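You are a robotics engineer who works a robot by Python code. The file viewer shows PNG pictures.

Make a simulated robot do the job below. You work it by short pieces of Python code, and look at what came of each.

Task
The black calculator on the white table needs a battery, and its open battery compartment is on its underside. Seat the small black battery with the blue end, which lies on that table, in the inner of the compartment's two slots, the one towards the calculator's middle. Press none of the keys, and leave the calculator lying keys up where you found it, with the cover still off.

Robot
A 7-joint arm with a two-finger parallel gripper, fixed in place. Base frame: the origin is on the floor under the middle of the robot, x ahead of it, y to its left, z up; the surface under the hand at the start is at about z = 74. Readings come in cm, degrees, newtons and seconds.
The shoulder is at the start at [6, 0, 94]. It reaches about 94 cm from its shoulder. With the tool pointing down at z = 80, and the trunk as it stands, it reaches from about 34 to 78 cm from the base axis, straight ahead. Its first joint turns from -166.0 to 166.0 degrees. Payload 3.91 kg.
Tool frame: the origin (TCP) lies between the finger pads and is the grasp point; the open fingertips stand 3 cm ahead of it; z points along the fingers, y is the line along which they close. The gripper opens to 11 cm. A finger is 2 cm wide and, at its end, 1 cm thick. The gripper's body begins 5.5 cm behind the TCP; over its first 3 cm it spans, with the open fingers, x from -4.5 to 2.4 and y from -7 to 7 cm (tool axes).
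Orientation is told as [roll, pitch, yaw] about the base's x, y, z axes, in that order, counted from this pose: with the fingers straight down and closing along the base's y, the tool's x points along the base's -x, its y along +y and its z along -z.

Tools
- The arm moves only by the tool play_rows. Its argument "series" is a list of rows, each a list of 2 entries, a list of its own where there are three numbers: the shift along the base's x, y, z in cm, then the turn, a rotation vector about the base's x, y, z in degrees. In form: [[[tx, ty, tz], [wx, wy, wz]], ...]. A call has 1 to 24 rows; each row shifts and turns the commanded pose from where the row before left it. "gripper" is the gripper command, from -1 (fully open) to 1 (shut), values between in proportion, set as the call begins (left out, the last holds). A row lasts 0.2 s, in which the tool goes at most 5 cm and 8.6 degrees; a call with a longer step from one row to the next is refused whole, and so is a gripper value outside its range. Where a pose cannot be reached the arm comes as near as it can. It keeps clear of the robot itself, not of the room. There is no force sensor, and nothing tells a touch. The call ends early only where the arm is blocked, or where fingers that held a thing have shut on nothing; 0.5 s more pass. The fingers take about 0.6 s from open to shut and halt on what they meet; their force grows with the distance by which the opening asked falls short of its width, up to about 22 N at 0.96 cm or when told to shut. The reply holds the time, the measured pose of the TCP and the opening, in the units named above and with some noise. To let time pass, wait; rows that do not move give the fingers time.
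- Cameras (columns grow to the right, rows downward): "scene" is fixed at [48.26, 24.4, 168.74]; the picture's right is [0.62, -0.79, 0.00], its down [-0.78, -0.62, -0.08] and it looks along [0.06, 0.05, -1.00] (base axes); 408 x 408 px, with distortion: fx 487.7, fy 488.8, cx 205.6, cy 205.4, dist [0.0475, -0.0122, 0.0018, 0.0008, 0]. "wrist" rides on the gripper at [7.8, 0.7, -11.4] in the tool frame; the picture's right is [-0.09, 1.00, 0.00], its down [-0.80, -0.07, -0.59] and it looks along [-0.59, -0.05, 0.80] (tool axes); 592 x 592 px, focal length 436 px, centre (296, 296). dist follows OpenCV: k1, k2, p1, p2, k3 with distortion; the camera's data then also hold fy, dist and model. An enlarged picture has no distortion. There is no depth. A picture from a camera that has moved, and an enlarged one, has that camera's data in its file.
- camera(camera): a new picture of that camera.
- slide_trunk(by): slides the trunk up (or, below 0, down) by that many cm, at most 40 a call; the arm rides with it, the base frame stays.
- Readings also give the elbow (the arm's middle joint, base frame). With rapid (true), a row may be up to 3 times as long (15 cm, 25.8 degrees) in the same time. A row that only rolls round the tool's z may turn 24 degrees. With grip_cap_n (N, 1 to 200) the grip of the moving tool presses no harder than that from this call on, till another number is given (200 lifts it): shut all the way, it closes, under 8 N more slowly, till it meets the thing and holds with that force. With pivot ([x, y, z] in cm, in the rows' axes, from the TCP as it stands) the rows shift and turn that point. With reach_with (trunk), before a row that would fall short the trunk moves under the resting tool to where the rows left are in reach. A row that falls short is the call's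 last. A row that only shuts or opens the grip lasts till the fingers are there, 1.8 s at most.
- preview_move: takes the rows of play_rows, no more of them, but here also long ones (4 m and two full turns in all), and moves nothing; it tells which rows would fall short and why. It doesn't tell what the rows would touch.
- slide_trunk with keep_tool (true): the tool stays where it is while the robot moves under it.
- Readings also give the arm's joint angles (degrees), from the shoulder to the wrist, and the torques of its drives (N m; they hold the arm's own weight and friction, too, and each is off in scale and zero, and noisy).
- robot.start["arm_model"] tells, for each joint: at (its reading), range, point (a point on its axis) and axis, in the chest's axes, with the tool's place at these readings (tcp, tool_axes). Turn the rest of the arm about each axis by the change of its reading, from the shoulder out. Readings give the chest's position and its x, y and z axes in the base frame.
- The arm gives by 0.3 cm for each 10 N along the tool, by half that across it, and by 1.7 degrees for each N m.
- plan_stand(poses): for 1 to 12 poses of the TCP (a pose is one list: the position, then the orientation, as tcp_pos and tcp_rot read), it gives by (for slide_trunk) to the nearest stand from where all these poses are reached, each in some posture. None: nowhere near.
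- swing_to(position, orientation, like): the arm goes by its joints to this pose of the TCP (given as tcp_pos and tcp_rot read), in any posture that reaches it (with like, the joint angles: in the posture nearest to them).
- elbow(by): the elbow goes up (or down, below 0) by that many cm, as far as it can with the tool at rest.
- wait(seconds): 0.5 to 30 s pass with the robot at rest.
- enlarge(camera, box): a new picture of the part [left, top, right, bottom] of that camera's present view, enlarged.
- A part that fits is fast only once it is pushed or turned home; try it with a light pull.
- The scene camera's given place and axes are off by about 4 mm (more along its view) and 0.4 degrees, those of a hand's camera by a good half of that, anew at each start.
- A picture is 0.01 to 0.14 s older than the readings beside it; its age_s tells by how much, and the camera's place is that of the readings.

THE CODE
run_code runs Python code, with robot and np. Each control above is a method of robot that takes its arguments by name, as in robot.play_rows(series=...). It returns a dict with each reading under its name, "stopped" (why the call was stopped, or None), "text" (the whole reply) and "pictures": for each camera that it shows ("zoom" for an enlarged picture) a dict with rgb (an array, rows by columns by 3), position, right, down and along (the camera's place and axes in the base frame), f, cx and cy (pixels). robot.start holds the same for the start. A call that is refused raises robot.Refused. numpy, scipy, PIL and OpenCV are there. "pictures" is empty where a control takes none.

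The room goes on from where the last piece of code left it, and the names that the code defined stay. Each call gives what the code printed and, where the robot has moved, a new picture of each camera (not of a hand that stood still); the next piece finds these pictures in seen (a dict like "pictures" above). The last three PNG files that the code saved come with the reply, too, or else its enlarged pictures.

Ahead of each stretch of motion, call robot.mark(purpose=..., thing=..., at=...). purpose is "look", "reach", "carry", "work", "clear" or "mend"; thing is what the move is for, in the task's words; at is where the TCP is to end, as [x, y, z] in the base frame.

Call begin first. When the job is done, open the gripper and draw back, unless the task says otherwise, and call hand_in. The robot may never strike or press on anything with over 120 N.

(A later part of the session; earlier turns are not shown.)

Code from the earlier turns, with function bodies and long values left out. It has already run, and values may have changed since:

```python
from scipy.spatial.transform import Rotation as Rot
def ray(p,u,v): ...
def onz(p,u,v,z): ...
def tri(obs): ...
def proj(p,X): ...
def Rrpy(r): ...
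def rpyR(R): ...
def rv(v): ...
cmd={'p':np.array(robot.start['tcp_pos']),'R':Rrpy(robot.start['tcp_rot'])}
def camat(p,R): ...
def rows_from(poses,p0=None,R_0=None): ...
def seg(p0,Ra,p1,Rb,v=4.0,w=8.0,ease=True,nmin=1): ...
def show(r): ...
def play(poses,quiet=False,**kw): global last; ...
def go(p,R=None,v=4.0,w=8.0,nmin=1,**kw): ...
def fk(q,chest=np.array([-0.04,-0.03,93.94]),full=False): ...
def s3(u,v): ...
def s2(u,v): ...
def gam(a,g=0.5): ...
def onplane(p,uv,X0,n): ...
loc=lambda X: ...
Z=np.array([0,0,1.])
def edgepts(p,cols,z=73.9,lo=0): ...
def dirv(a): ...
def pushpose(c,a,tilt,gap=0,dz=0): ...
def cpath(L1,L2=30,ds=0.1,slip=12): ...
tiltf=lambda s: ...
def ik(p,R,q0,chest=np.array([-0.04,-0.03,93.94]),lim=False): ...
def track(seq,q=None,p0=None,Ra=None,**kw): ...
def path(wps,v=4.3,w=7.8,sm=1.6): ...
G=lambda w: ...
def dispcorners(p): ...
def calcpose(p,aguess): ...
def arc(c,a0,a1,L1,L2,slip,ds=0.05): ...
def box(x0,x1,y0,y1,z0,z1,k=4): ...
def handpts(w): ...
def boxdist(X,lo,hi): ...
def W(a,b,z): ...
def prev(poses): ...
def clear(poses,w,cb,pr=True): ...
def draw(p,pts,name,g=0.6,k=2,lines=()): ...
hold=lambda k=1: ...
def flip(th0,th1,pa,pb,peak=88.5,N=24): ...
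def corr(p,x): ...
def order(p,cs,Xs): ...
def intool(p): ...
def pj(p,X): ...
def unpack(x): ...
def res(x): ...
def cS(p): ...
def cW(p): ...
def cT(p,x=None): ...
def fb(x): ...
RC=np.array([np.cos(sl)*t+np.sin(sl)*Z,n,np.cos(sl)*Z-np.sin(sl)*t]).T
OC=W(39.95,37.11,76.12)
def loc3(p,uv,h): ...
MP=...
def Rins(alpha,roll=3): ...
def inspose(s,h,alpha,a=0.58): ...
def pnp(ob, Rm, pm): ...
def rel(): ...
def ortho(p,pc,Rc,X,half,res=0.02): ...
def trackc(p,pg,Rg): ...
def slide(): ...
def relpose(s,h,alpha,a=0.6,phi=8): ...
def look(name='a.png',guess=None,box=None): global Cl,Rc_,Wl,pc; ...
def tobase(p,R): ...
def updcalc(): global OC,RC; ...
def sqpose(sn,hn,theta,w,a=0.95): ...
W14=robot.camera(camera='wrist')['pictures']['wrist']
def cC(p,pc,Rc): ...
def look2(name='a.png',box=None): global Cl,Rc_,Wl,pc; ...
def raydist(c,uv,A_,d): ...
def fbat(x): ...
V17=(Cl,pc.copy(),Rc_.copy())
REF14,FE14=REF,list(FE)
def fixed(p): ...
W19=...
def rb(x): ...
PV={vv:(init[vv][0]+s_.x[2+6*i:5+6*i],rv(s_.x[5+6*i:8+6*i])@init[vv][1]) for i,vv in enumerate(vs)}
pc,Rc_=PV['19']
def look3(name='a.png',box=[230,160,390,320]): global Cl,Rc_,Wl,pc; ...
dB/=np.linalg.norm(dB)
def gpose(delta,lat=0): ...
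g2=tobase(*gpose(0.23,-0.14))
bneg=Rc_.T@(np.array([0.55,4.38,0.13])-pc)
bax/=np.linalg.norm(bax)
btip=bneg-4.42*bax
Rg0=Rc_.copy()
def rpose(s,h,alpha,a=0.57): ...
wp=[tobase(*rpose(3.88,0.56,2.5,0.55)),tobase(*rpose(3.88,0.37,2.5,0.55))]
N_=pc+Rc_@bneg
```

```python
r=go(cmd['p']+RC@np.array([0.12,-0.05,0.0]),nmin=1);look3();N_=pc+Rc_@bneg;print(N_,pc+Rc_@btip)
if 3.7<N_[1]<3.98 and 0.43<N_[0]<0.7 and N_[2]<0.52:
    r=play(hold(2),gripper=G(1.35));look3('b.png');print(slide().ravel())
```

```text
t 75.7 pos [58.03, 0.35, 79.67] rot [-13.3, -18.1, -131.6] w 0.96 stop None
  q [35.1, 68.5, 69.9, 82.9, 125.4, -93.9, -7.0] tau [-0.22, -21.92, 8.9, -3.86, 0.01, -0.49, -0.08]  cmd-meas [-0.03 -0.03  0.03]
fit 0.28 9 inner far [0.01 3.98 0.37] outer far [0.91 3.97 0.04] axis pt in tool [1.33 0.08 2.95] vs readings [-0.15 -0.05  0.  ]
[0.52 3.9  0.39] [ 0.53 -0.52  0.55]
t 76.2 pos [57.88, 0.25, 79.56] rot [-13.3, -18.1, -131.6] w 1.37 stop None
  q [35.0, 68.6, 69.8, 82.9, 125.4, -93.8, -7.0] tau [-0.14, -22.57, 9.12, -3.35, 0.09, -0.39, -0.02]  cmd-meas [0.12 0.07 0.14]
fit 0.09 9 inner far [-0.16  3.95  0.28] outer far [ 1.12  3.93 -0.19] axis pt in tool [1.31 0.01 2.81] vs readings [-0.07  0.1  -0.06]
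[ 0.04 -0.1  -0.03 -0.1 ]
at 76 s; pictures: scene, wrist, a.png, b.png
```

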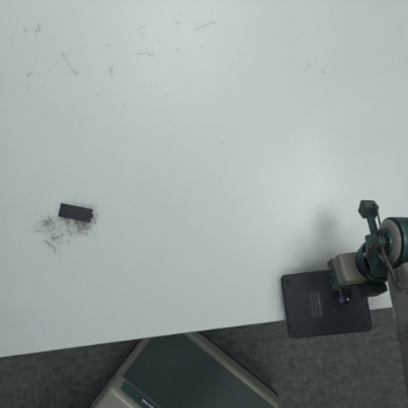

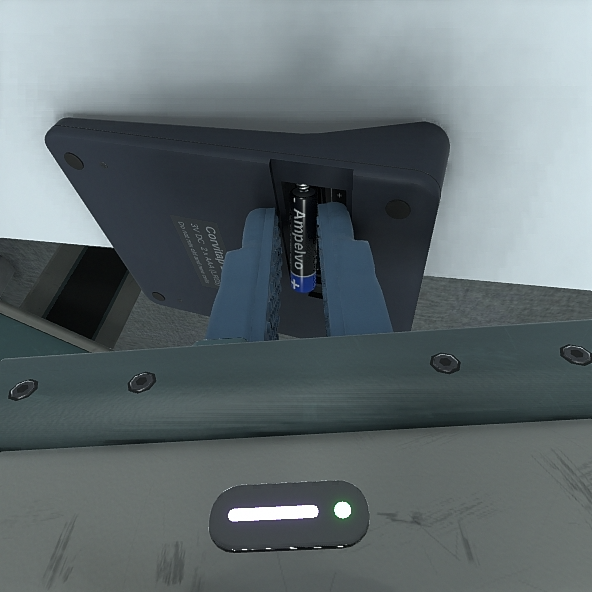

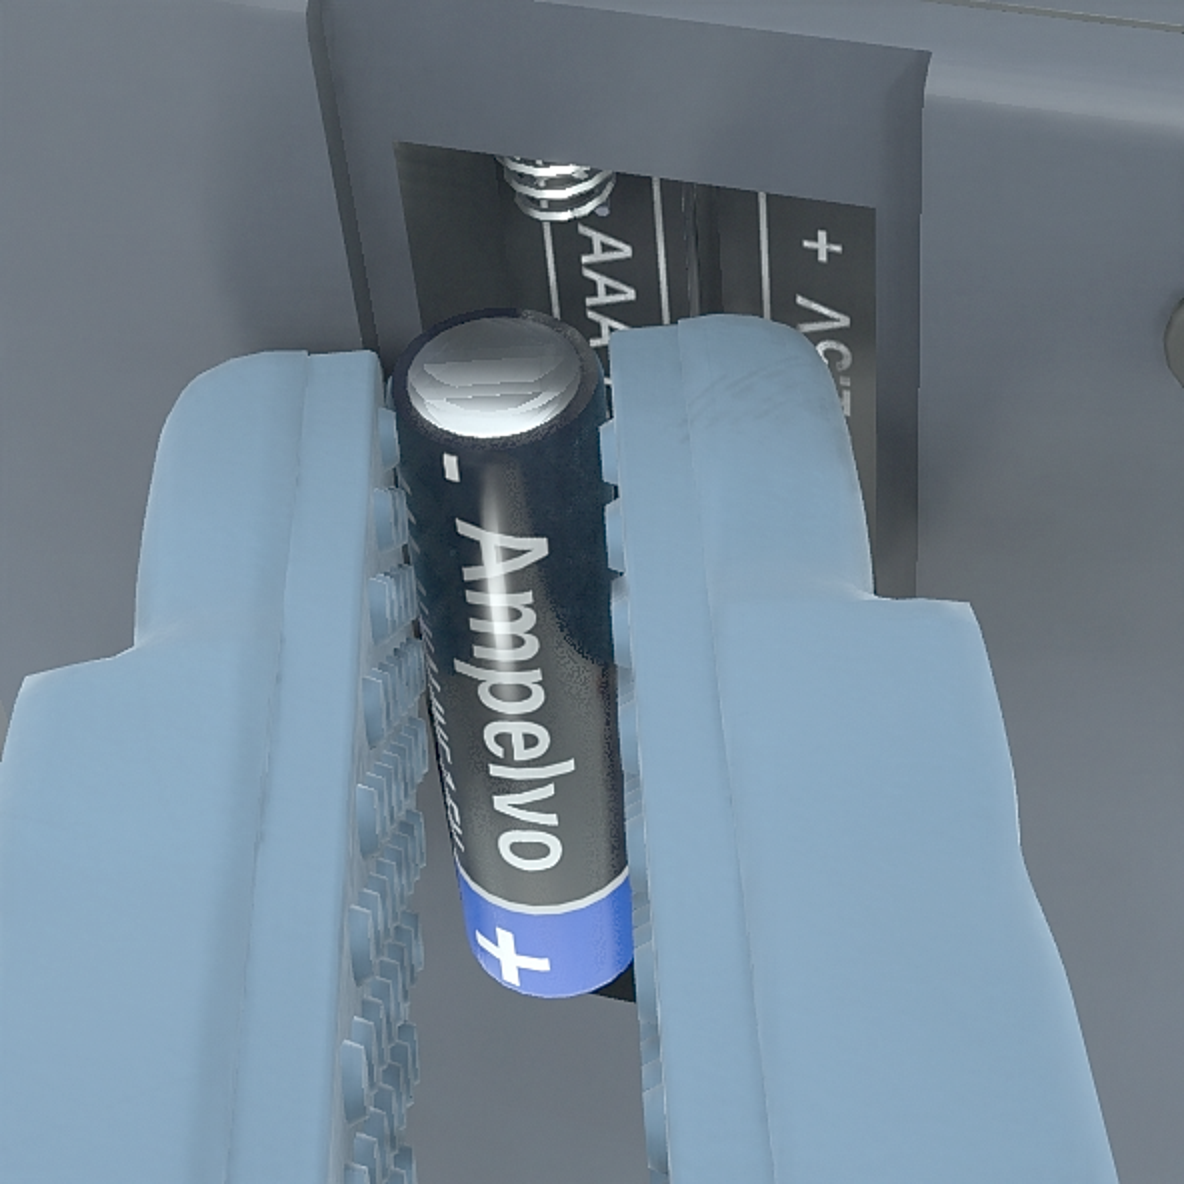

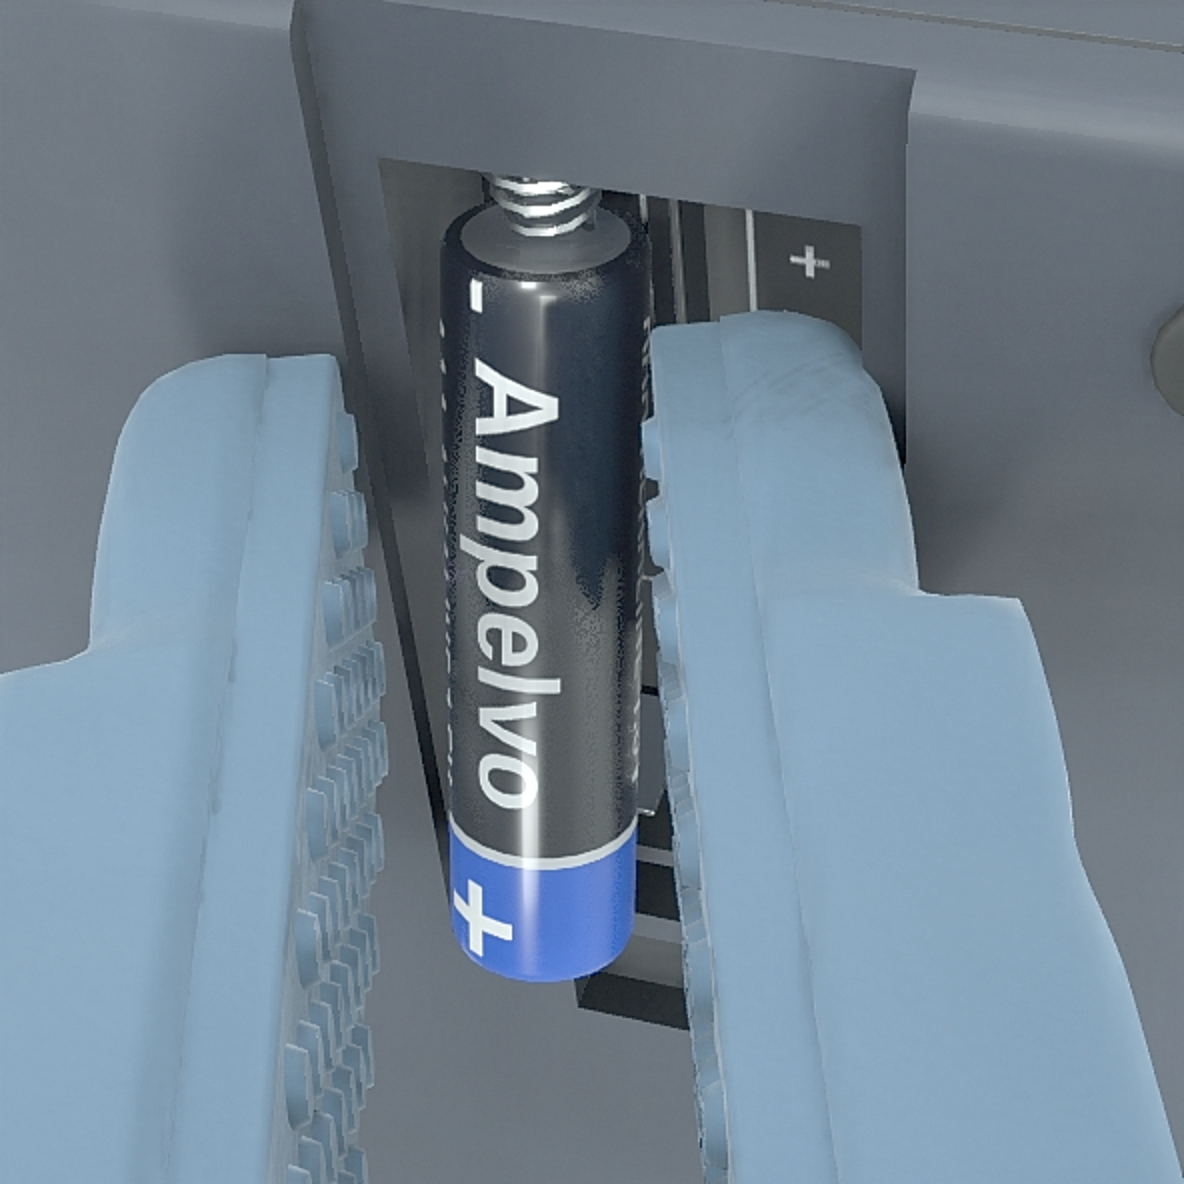

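```python
V21=(Cl,pc.copy(),Rc_.copy())
hv=tobase(*sqpose(-0.72,1.7,12,7.0,a=1.05))
robot.mark(purpose='mend',thing='battery',at=list(hv[0]))
r=go(cmd['p']-2.0*cmd['R'][:,2]+0.6*Z,v=1.3,quiet=True)
rr=Rot.from_matrix(hv[1]@cmd['R'].T).as_rotvec(degrees=True)
pa=path([((cmd['p']+hv[0])/2+0.8*Z,rv(rr/2)@cmd['R']),hv],w=8.4,sm=1.2)
tips=np.array([[sx,sy,3] for sx in(-1,1) for sy in(-4.5,-3.5,3.5,4.5)]);hh=[]
for p_,R_ in pa:
    X=((tips@R_.T+p_)-OC)@RC;hh.append(X[X[:,1]<5.95,2].min())
print(np.array(hh))
if min(hh)>0.4:
    r=play(pa,gripper=G(7.0))
    REF=(W14,)+PV['14'];FE=[MP['footFO'],MP['footNO']]+FE14[2:]
    look2()
```

```text
[1.14 1.34 1.58 1.81 2.07 2.32 2.42 2.3  1.82 2.17 2.06 1.95 1.89]
t 80.2 pos [57.01, 0.38, 80.46] rot [11.9, 7.3, 135.1] w 6.95 stop None
  q [31.3, 49.0, 54.3, 99.7, 124.5, -68.7, 90.9] tau [-0.29, -19.8, 7.1, -5.62, -0.23, -0.34, -0.04]  cmd-meas [ 0.11 -0.05  0.05]
fit 0.09 9 near [ 1.01 -0.65  1.81] far [0.96 6.14 0.32] rpy [  12.34   -0.34 -179.69] vs readings [-0.05  0.06 -0.06]
at 80 s; pictures: scene, wrist, a.png
```

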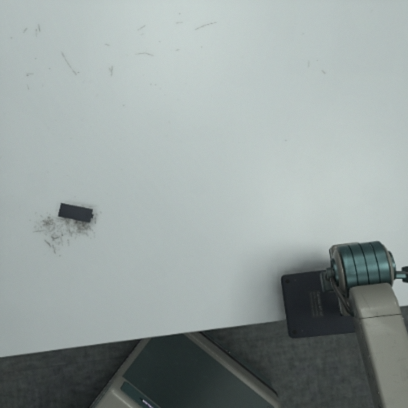

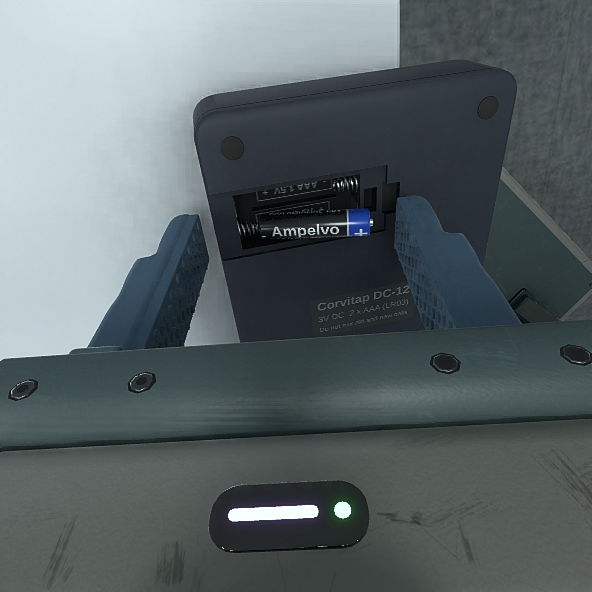

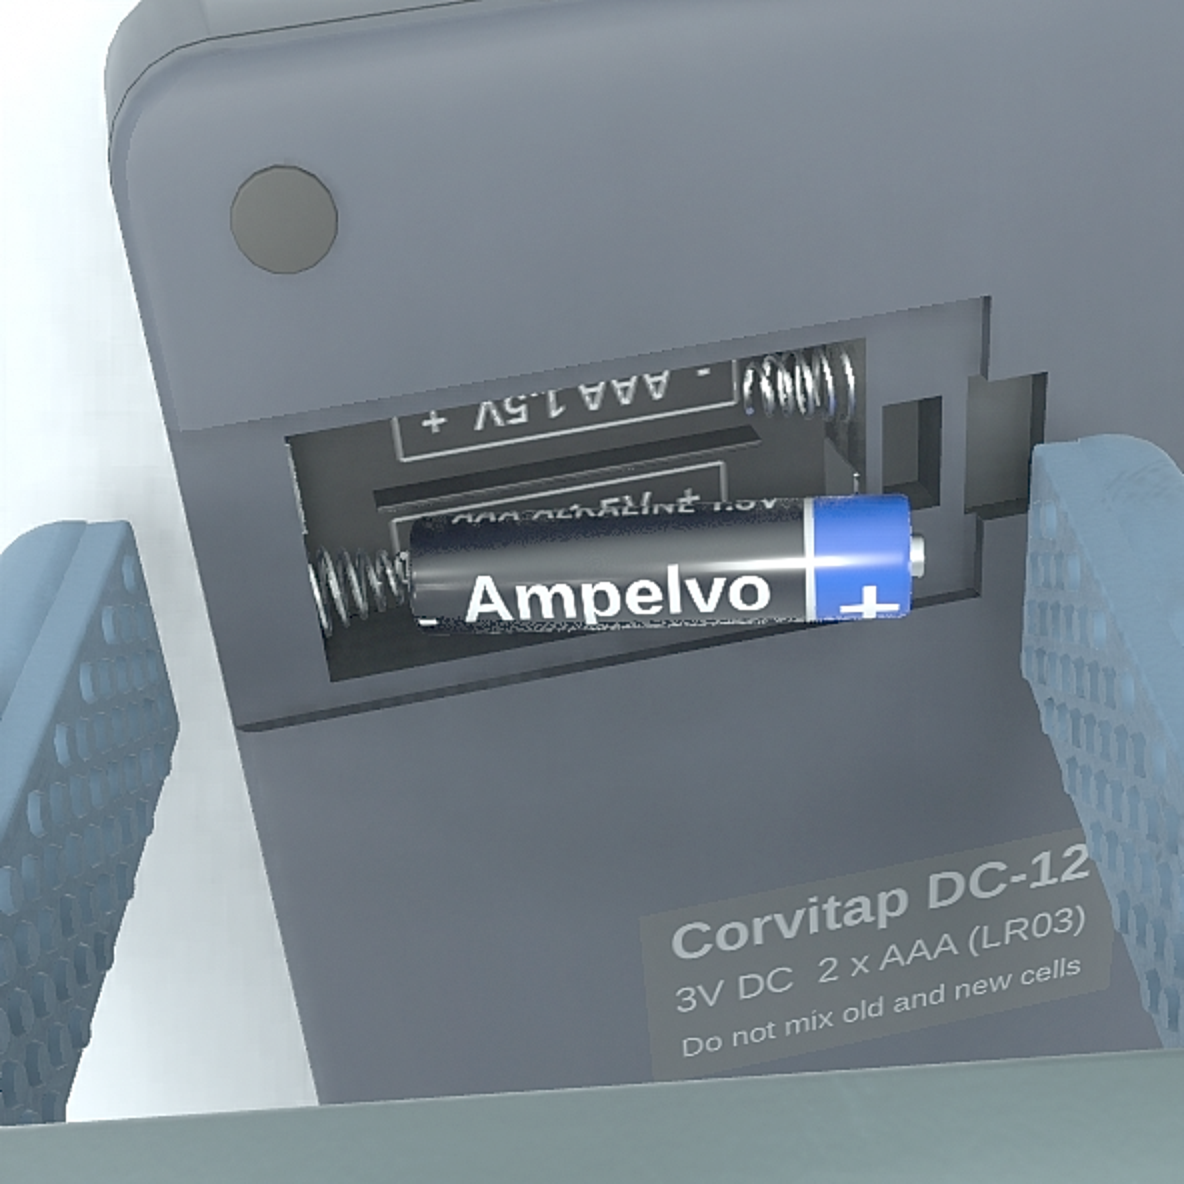

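```python
updcalc();cc=cC(Cl,pc,Rc_);print('nub',onplane(cc,s2(923,555),[0.53,0,0],np.array([1.,0,0])))
tg=tobase(*sqpose(-0.33,0.57,12,6.26,a=1.05))
robot.mark(purpose='reach',thing='battery',at=list(tg[0]))
r=go(*tg,v=0.4);look2();print('at contact',pc+Rc_@[0,3.13,3])
```

```text
calc rot change [ 0.37  0.01 -0.12]
OC [39.83 36.95 76.34]
nub [ 0.53 -0.3   0.6 ]
t 81.3 pos [57.26, 0.27, 79.25] rot [11.5, 7.8, 134.7] w 6.95 stop None
  q [30.9, 49.8, 53.2, 100.1, 123.3, -67.1, 92.2] tau [-0.54, -19.94, 6.62, -5.76, -0.24, -0.3, -0.06]  cmd-meas [-0.02 -0.1   0.14]
fit 0.06 8 near [ 1.06 -0.66  0.64] far [ 1.07  6.14 -0.8 ] rpy [ 11.98   0.18 179.89] vs readings [-0.03 -0.12  0.09]
at contact [ 1.06 -0.32  0.57]
at 81 s; pictures: scene, wrist, a.png
```

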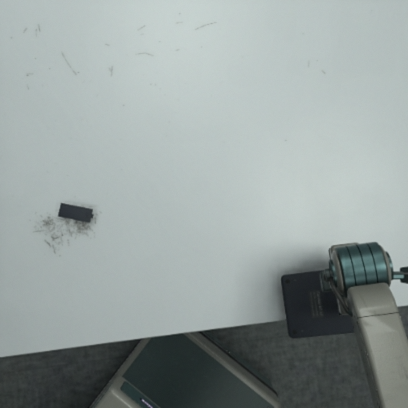

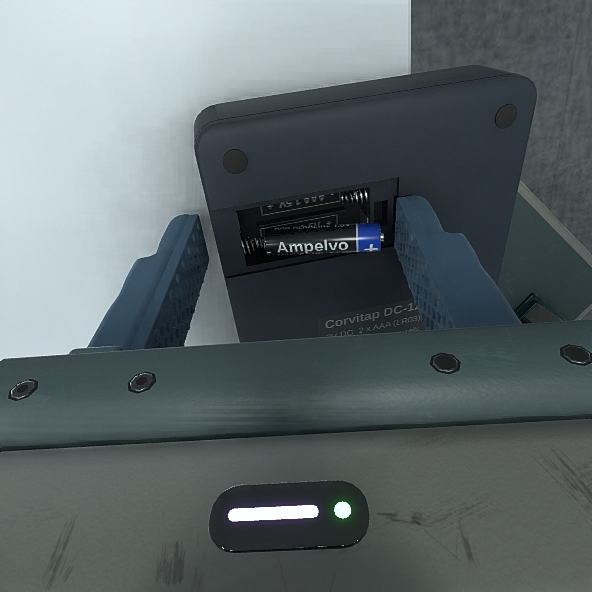

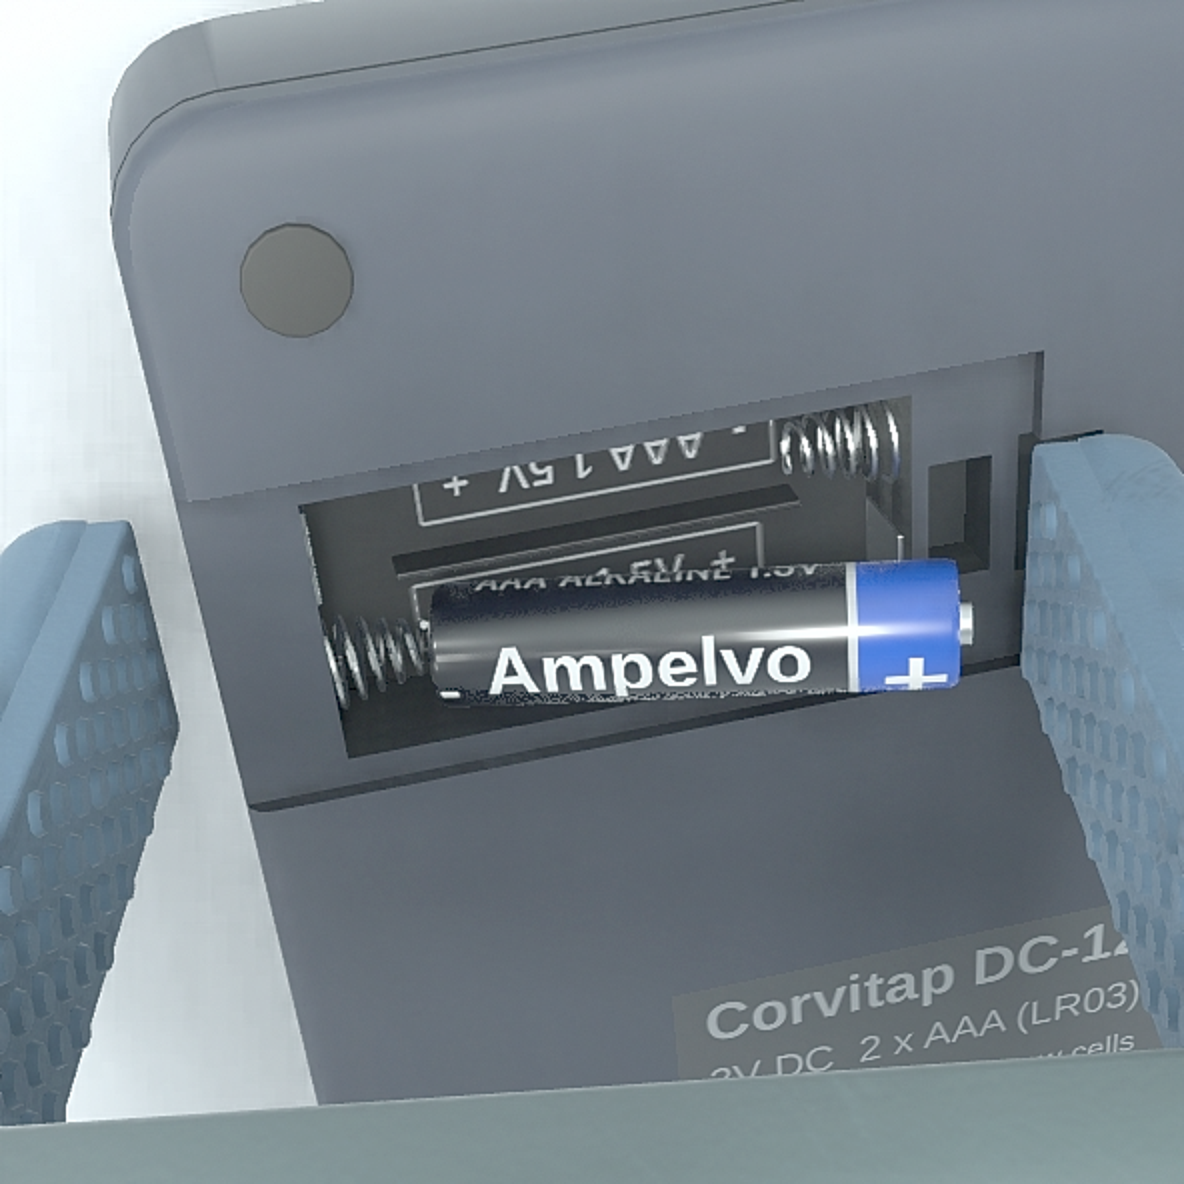

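```python
robot.mark(purpose='work',thing='battery',at=list(cmd['p']))
r=play(hold(1),gripper=G(6.32))
r=play(hold(1),gripper=G(6.0));look2(box=[200,140,410,350])
```

```text
t 81.6 pos [57.23, 0.18, 79.4] rot [11.5, 7.8, 134.7] w 6.37 stop None
  q [30.9, 49.7, 53.3, 100.1, 123.3, -67.2, 92.1] tau [-0.24, -20.05, 6.76, -5.55, -0.14, -0.39, -0.04]  cmd-meas [ 0.01 -0.01 -0.01]
t 82.0 pos [57.24, 0.18, 79.4] rot [11.5, 7.8, 134.7] w 6.04 stop None
  q [30.9, 49.7, 53.3, 100.1, 123.3, -67.2, 92.1] tau [-0.72, -19.45, 6.63, -5.53, -0.17, -0.31, -0.02]  cmd-meas [ 0.   -0.01 -0.01]
fit 0.21 8 near [ 1.13 -0.12  0.61] far [ 1.1   5.79 -0.63] rpy [  11.88    0.12 -179.68] vs readings [-0.05  0.05  0.02]
at 82 s; pictures: scene, wrist, a.png
```

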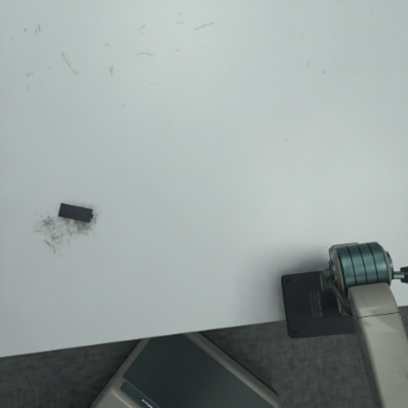

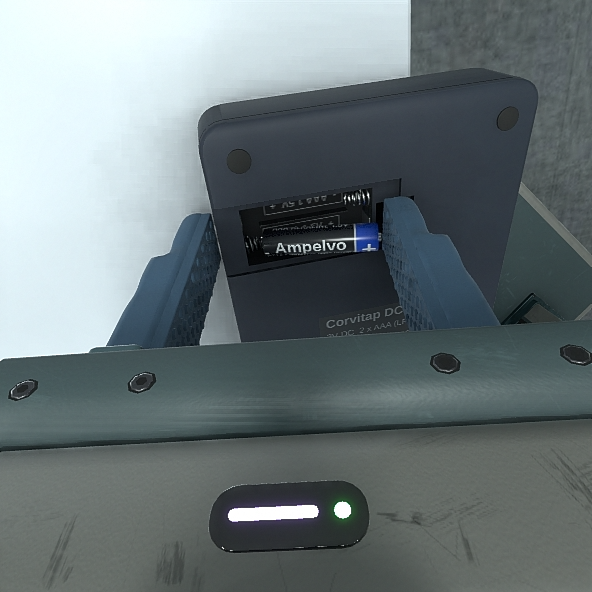

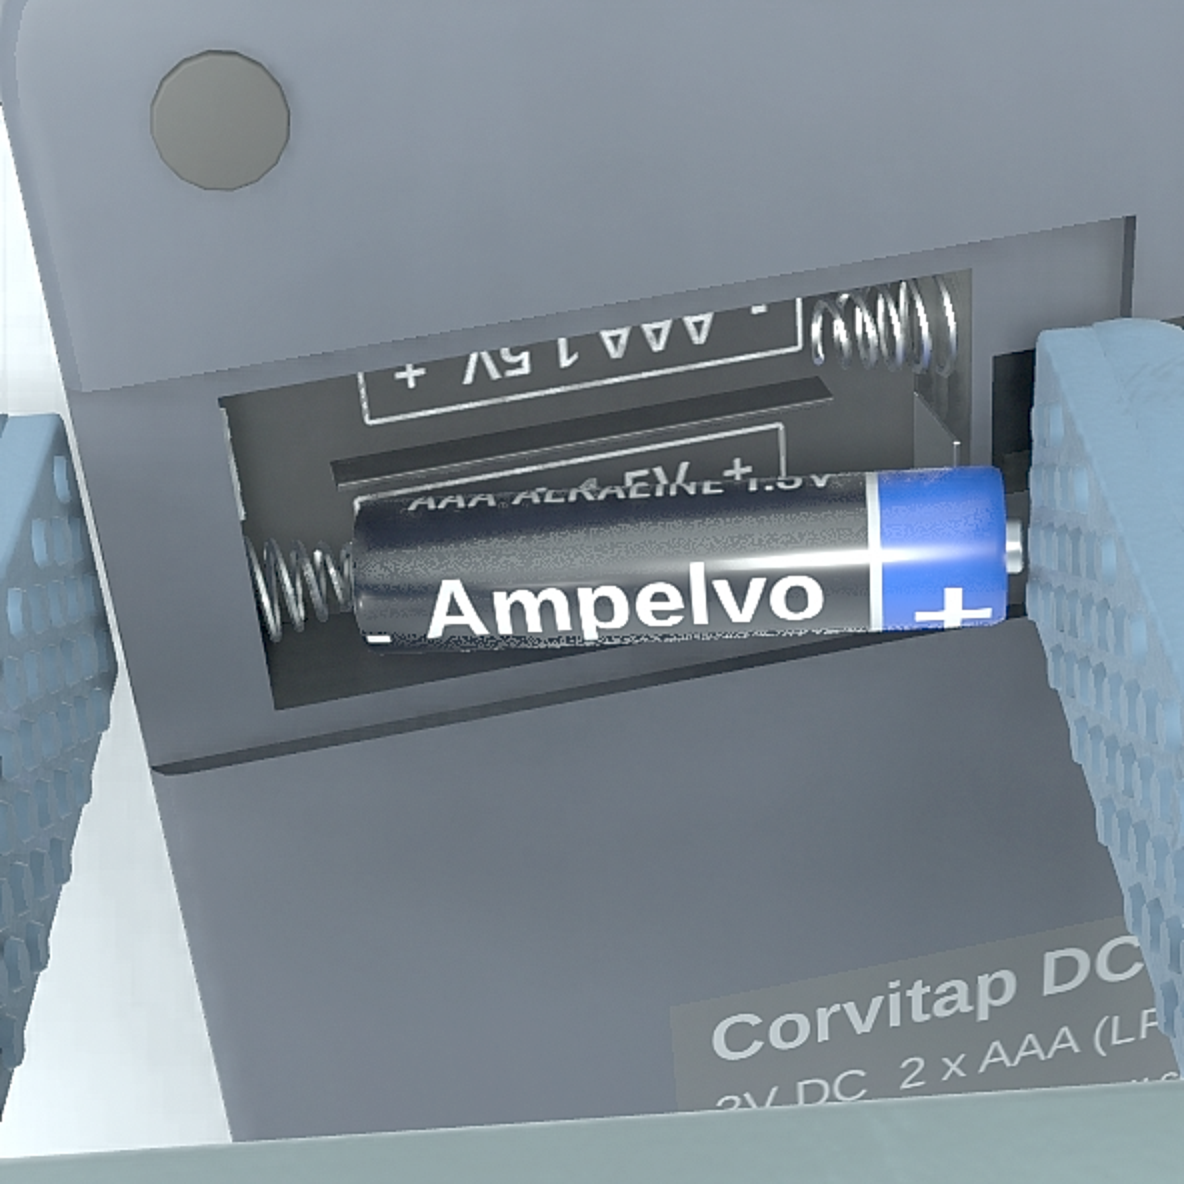

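```python
look2('a.png',box=[200,140,410,350])
r=play(hold(2),gripper=G(5.69));look2('b.png',box=[200,140,410,350])
```

```text
fit 0.21 8 near [ 1.13 -0.12  0.61] far [ 1.1   5.79 -0.63] rpy [  11.87    0.12 -179.68] vs readings [-0.05  0.05  0.02]
t 82.6 pos [57.24, 0.18, 79.38] rot [11.5, 7.8, 134.7] w 5.66 stop None
  q [30.9, 49.8, 53.2, 100.0, 123.3, -67.2, 92.1] tau [-0.39, -19.88, 6.7, -5.26, -0.2, -0.31, 0.02]  cmd-meas [ 0.   -0.01  0.01]
fit 0.09 7 near [1.17 0.27 0.54] far [ 1.09  5.81 -0.61] rpy [  11.81    0.18 -179.1 ] vs readings [-0.05  0.26  0.02]
at 83 s; pictures: scene, wrist, a.png, b.png
```

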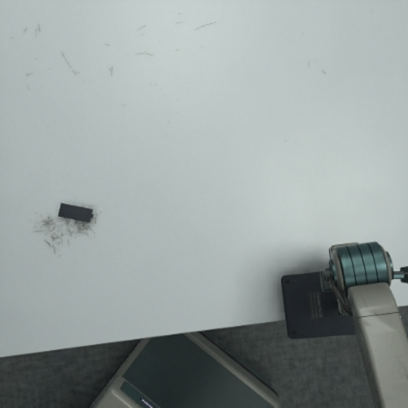

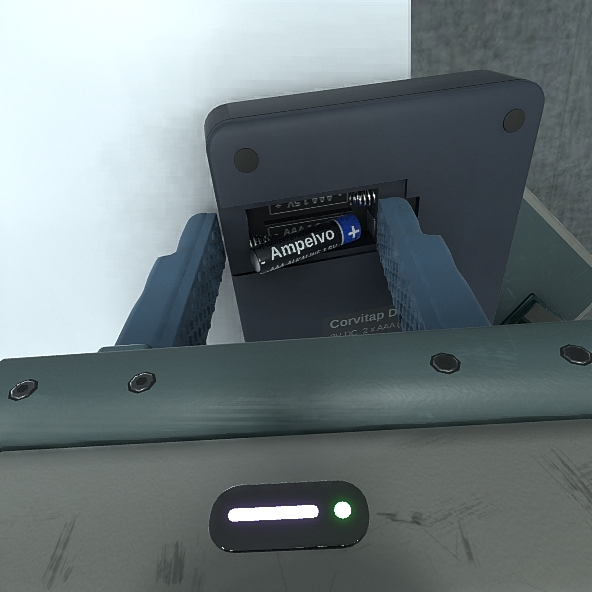

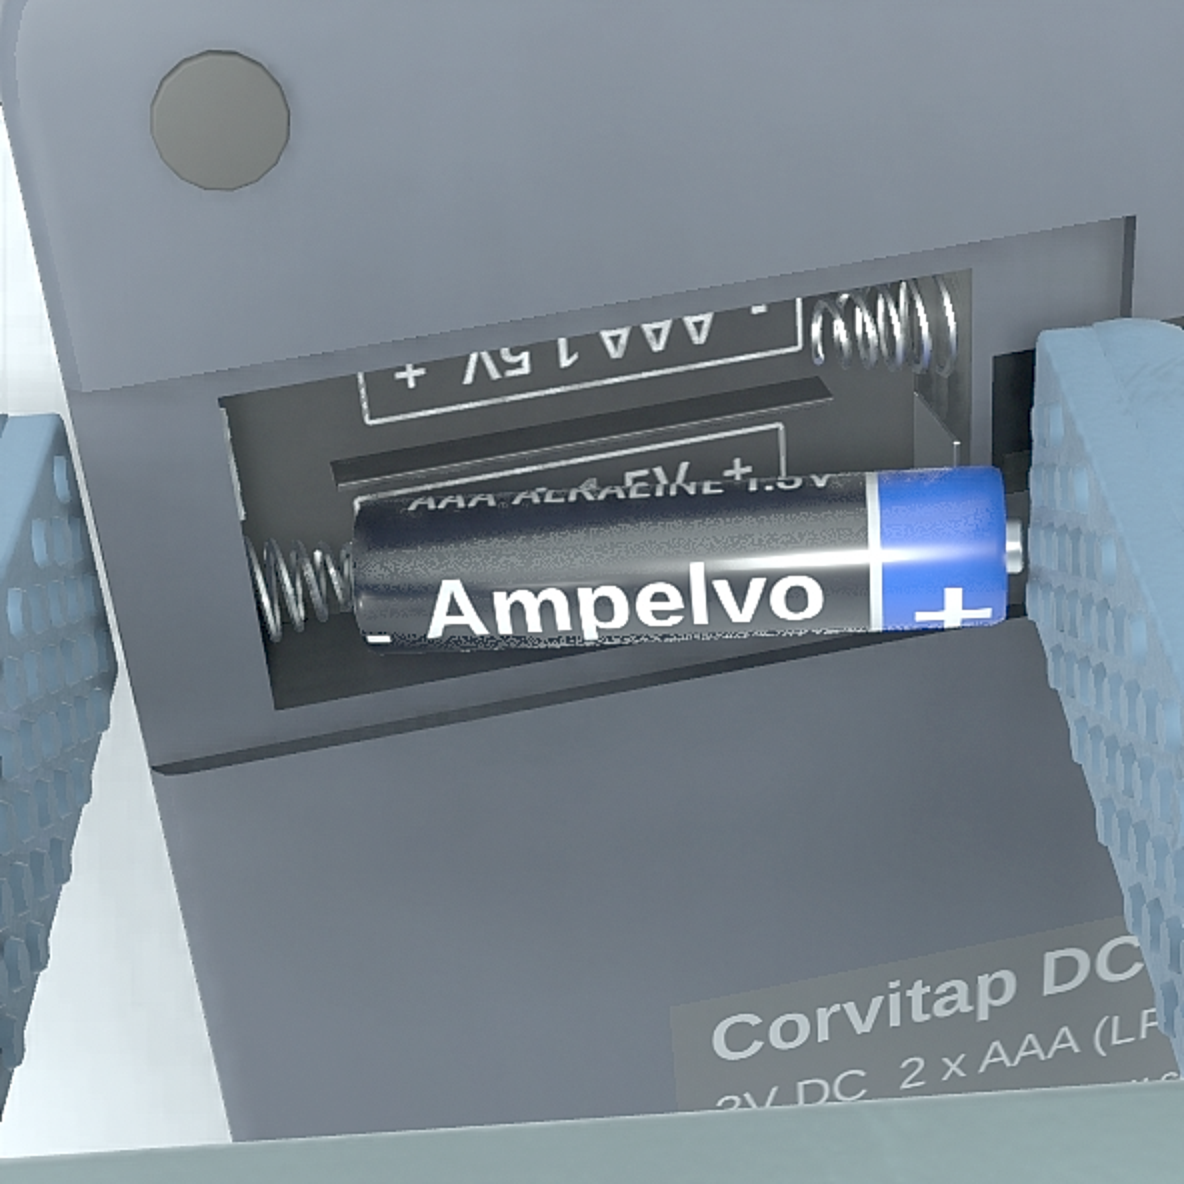

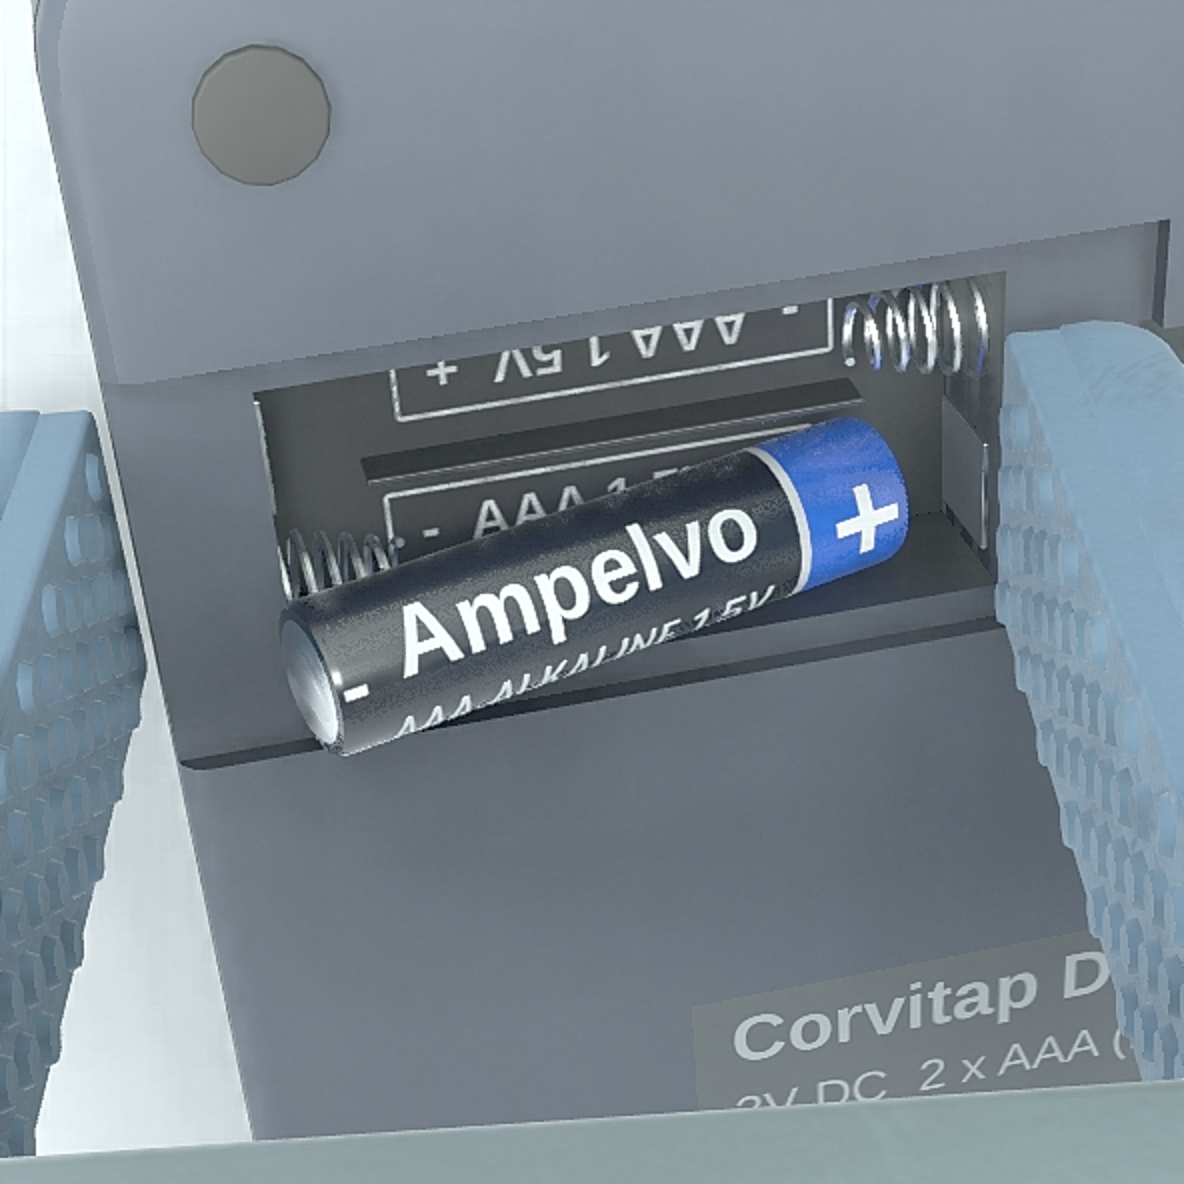

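```python
look2('a.png',box=[200,140,410,350]);V22=(Cl,pc.copy(),Rc_.copy())
Rq=Rrpy([11.87,0.12,-179.68]);pq=np.array([1.13,-0.12,0.61])-Rq@[0,3.02,3];cq=cC(Cl,pq,Rq)
ex=np.array([1.,0,0])
print('before: nub',onplane(cq,s2(1022,546),[0.53,0,0],ex),'neg',onplane(cq,s2(357,578),[0.53,0,0],ex))
Rq=Rrpy([11.98,0.18,179.89]);pq=np.array([1.06,-0.66,0.64])-Rq@[0,3.475,3];cq0=cC(V17[0],pq,Rq)
print('free: nub',onplane(cq0,s2(972,624),[0.53,0,0],ex),'neg',onplane(cq0,s2(434,649),[0.53,0,0],ex))
cc=cC(*V22);print('now neg',onplane(cc,s2(309,678),[0.53,0,0],ex))
```

```text
fit 0.09 7 near [1.17 0.27 0.55] far [ 1.09  5.81 -0.61] rpy [  11.81    0.18 -179.1 ] vs readings [-0.04  0.26  0.02]
before: nub [ 0.53 -0.18  0.52] neg [ 0.53  4.16 -0.65]
free: nub [ 0.53 -0.3   0.61] neg [ 0.53  3.99 -0.63]
now neg [0.53 4.85 0.54]
at 83 s; pictures: a.png
```

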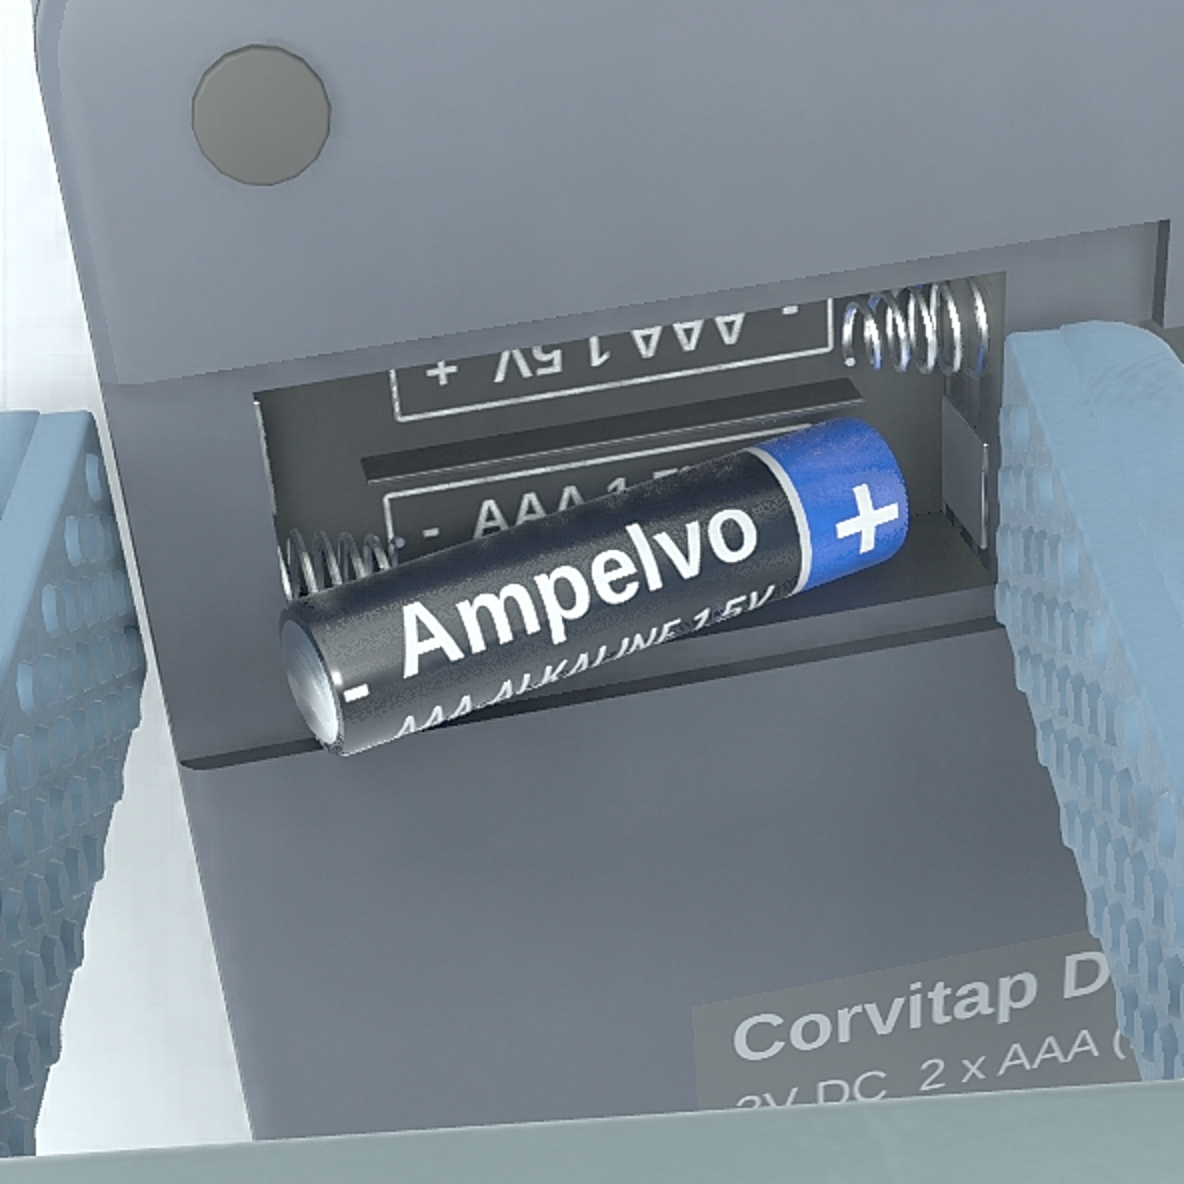

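```python
updcalc()
dB=np.array([0,np.cos(np.radians(15.5)),np.sin(np.radians(15.5))]);Bax=np.array([0.53,4.55,0.45])
Rg=rv(12*dB)@Rrpy([0,4,270])
p_,R_=gpose(0.28)
for nm_,X in [('inner far',(1,-.515,3)),('inner near',(-1,-.515,3)),('outer far',(1,1.75,3)),('outer near',(-1,1.75,3))]: print(nm_,p_+R_@X)
hv=tobase(*gpose(-0.9,-0.05))
robot.mark(purpose='mend',thing='battery',at=list(hv[0]))
r=play(path([(cmd['p']+RC@np.array([0,0.3,0.3]),cmd['R'],0.5),(cmd['p']+RC@np.array([0,0.5,2.2]),cmd['R'],1.3)],sm=1),quiet=True)
rr=Rot.from_matrix(hv[1]@cmd['R'].T).as_rotvec(degrees=True)
pa=path([((cmd['p']+hv[0])/2+0.4*Z,rv(rr/2)@cmd['R']),hv],w=8.4,sm=1.2)
r=play(pa,gripper=G(1.5))
REF=(W19,)+PV['19']
FE=FE19=[MP['footFO'],MP['footFI'],MP['FO']+[.2,.45,0],np.array([-3.9,1.7,.15]),np.array([-4.7,1.7,.15]),np.array([-4.7,0.3,.15]),np.array([-4.8,-1.2,.15]),np.array([0.35,-1.2,.1]),MP['scrF']]
look3()
```

```text
calc rot change [-0.04  0.02 -1.  ]
OC [39.81 36.71 76.33]
inner far [-0.04  4.74  0.29]
inner near [0.04 2.75 0.15]
outer far [ 2.18  4.86 -0.16]
outer near [ 2.26  2.87 -0.31]
t 86.8 pos [57.1, -0.14, 80.69] rot [-3.8, 4.3, -133.2] w 1.5 stop None
  q [49.9, 63.6, 76.6, 102.5, 118.3, -68.5, -2.7] tau [-0.01, -19.69, 9.4, -3.61, -0.08, -0.04, -0.03]  cmd-meas [0.04 0.18 0.02]
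fit 0.09 9 inner far [0.07 4.53 1.54] outer far [1.54 4.61 1.25] axis pt in tool [ 0.91 -0.09  3.98] vs readings [0.03 0.02 0.06]
at 87 s; pictures: scene, wrist, a.png
```

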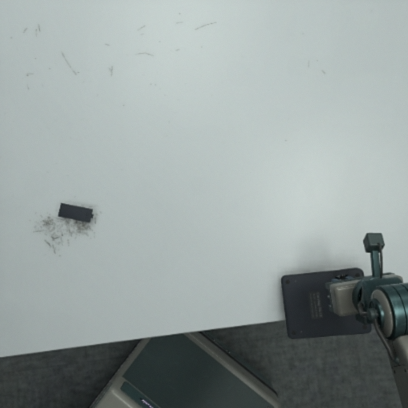

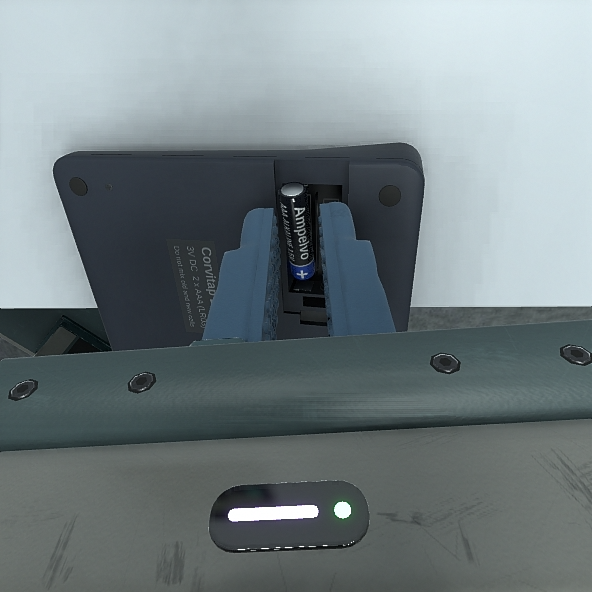

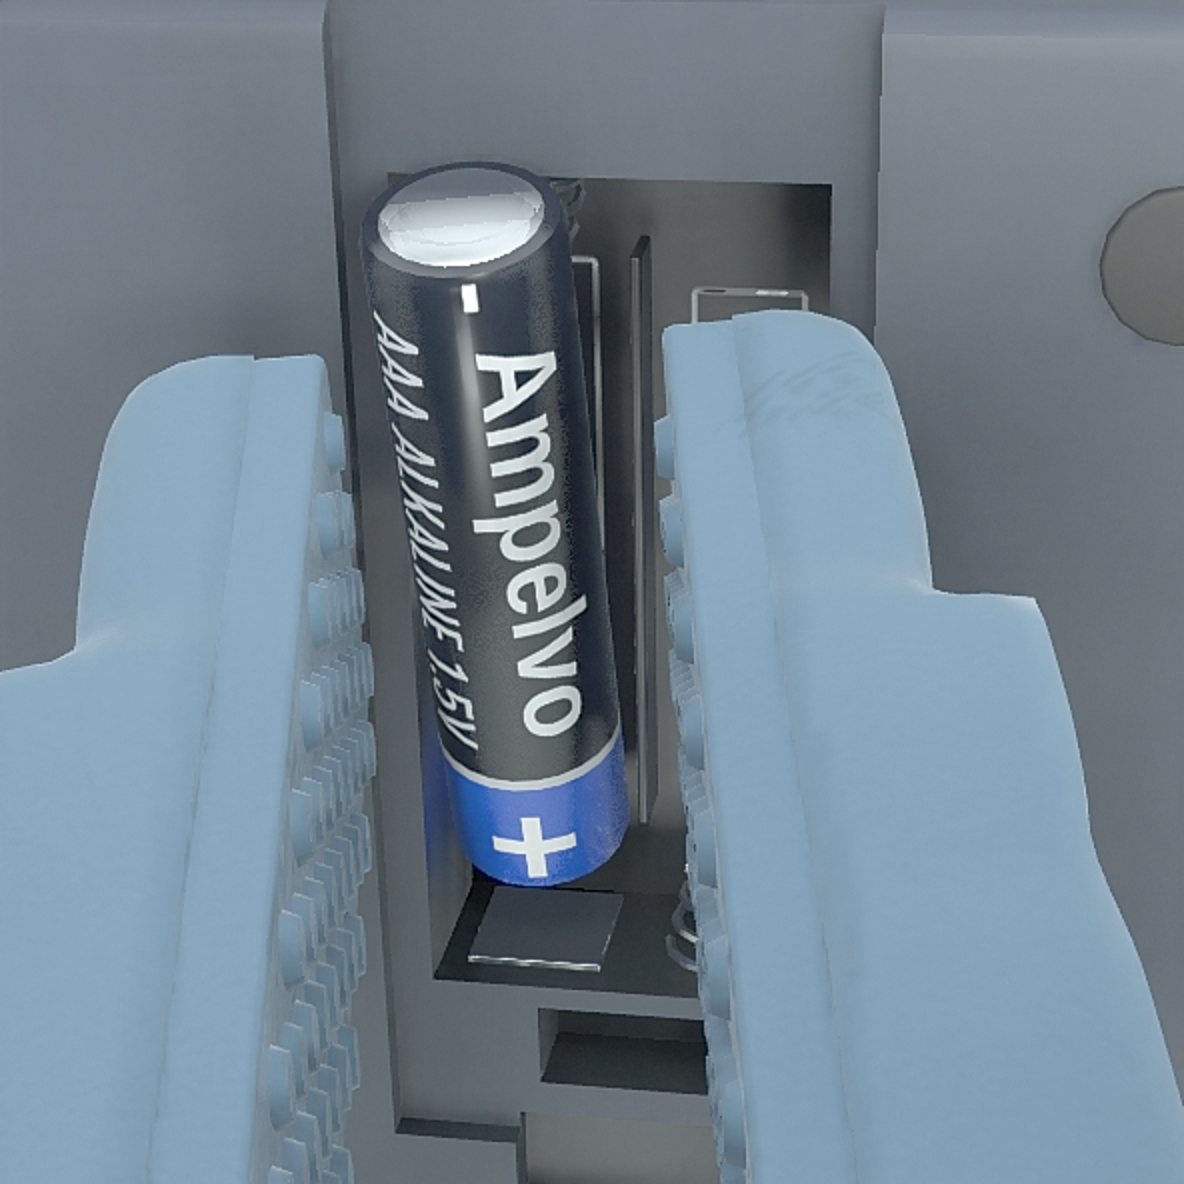

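```python
c1=cC(Cl,pc,Rc_);c2=cC(*V22)
Ng=tri([(c1,*s2(461,216)),(c2,*s2(309,678))]);Mi=tri([(c1,*s2(470,298)),(c2,*s2(356,692))]);Pl=tri([(c1,*s2(535,846)),(c2,*s2(868,518))]);print(Ng,Mi,Pl)
dB=Mi[0]-Pl[0];dB/=np.linalg.norm(dB);Nneg=Ng[0];Bax=Nneg-0.35*dB
Rg=rv(12*dB)@Rrpy([0,1,270]);p_,R_=gpose(0.26,-0.08)
for nm_,X in [('inner far',(1,-.43,3)),('inner near',(-1,-.43,3)),('outer far',(1,1.75,3)),('outer near',(-1,1.75,3))]: print(nm_,p_+R_@X)
assert (p_+R_@[-1,-.43,3])[2]>0.12
r=play(path([tobase(*gpose(-0.45,-0.08)),tobase(*gpose(0.26,-0.08))],v=0.3,w=2));look3()
q_=Rc_.T@(Bax-pc)
if q_[2]<2.87 and abs(q_[1])<0.22:
    r=play(hold(2),gripper=G(0.35));look3('b.png')
```

```text
(array([0.47, 4.84, 0.44]), [0.006190937594166382, 0.006190937594167319]) (array([0.6 , 4.59, 0.93]), [0.0011968852020847994, 0.0011968852020865675]) (array([ 0.63,  0.89, -0.13]), [0.0037038637347002854, 0.0037038637347012017])
inner far [-0.09  4.68  0.2 ]
inner near [0.02 2.68 0.15]
outer far [ 2.04  4.8  -0.24]
outer near [ 2.15  2.8  -0.28]
t 88.3 pos [57.18, 0.4, 79.52] rot [-4.3, 1.1, -132.7] w 1.5 stop None
  q [47.0, 64.1, 74.5, 100.9, 118.5, -70.5, -2.5] tau [-1.33, -18.67, 9.15, -4.12, -0.08, 0.07, 0.02]  cmd-meas [-0.02  0.07 -0.08]
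fit 0.07 9 inner far [-0.47  4.69  0.4 ] outer far [1.   4.79 0.1 ] axis pt in tool [0.76 0.17 2.87] vs readings [-0.01 -0.07  0.1 ]
t 89.1 pos [57.18, 0.37, 79.54] rot [-4.2, 0.9, -132.7] w 0.99 stop None
  q [47.1, 64.1, 74.5, 100.9, 118.5, -70.5, -2.5] tau [-0.77, -18.13, 8.74, -3.01, -0.01, 0.11, -0.01]  cmd-meas [-0.02  0.1  -0.1 ]
fit 0.14 9 inner far [0.06 4.72 0.32] outer far [1.03 4.77 0.13] axis pt in tool [ 0.76 -0.11  2.9 ] vs readings [ 0.24 -0.04  0.06]
at 89 s; pictures: scene, wrist, a.png, b.png
```

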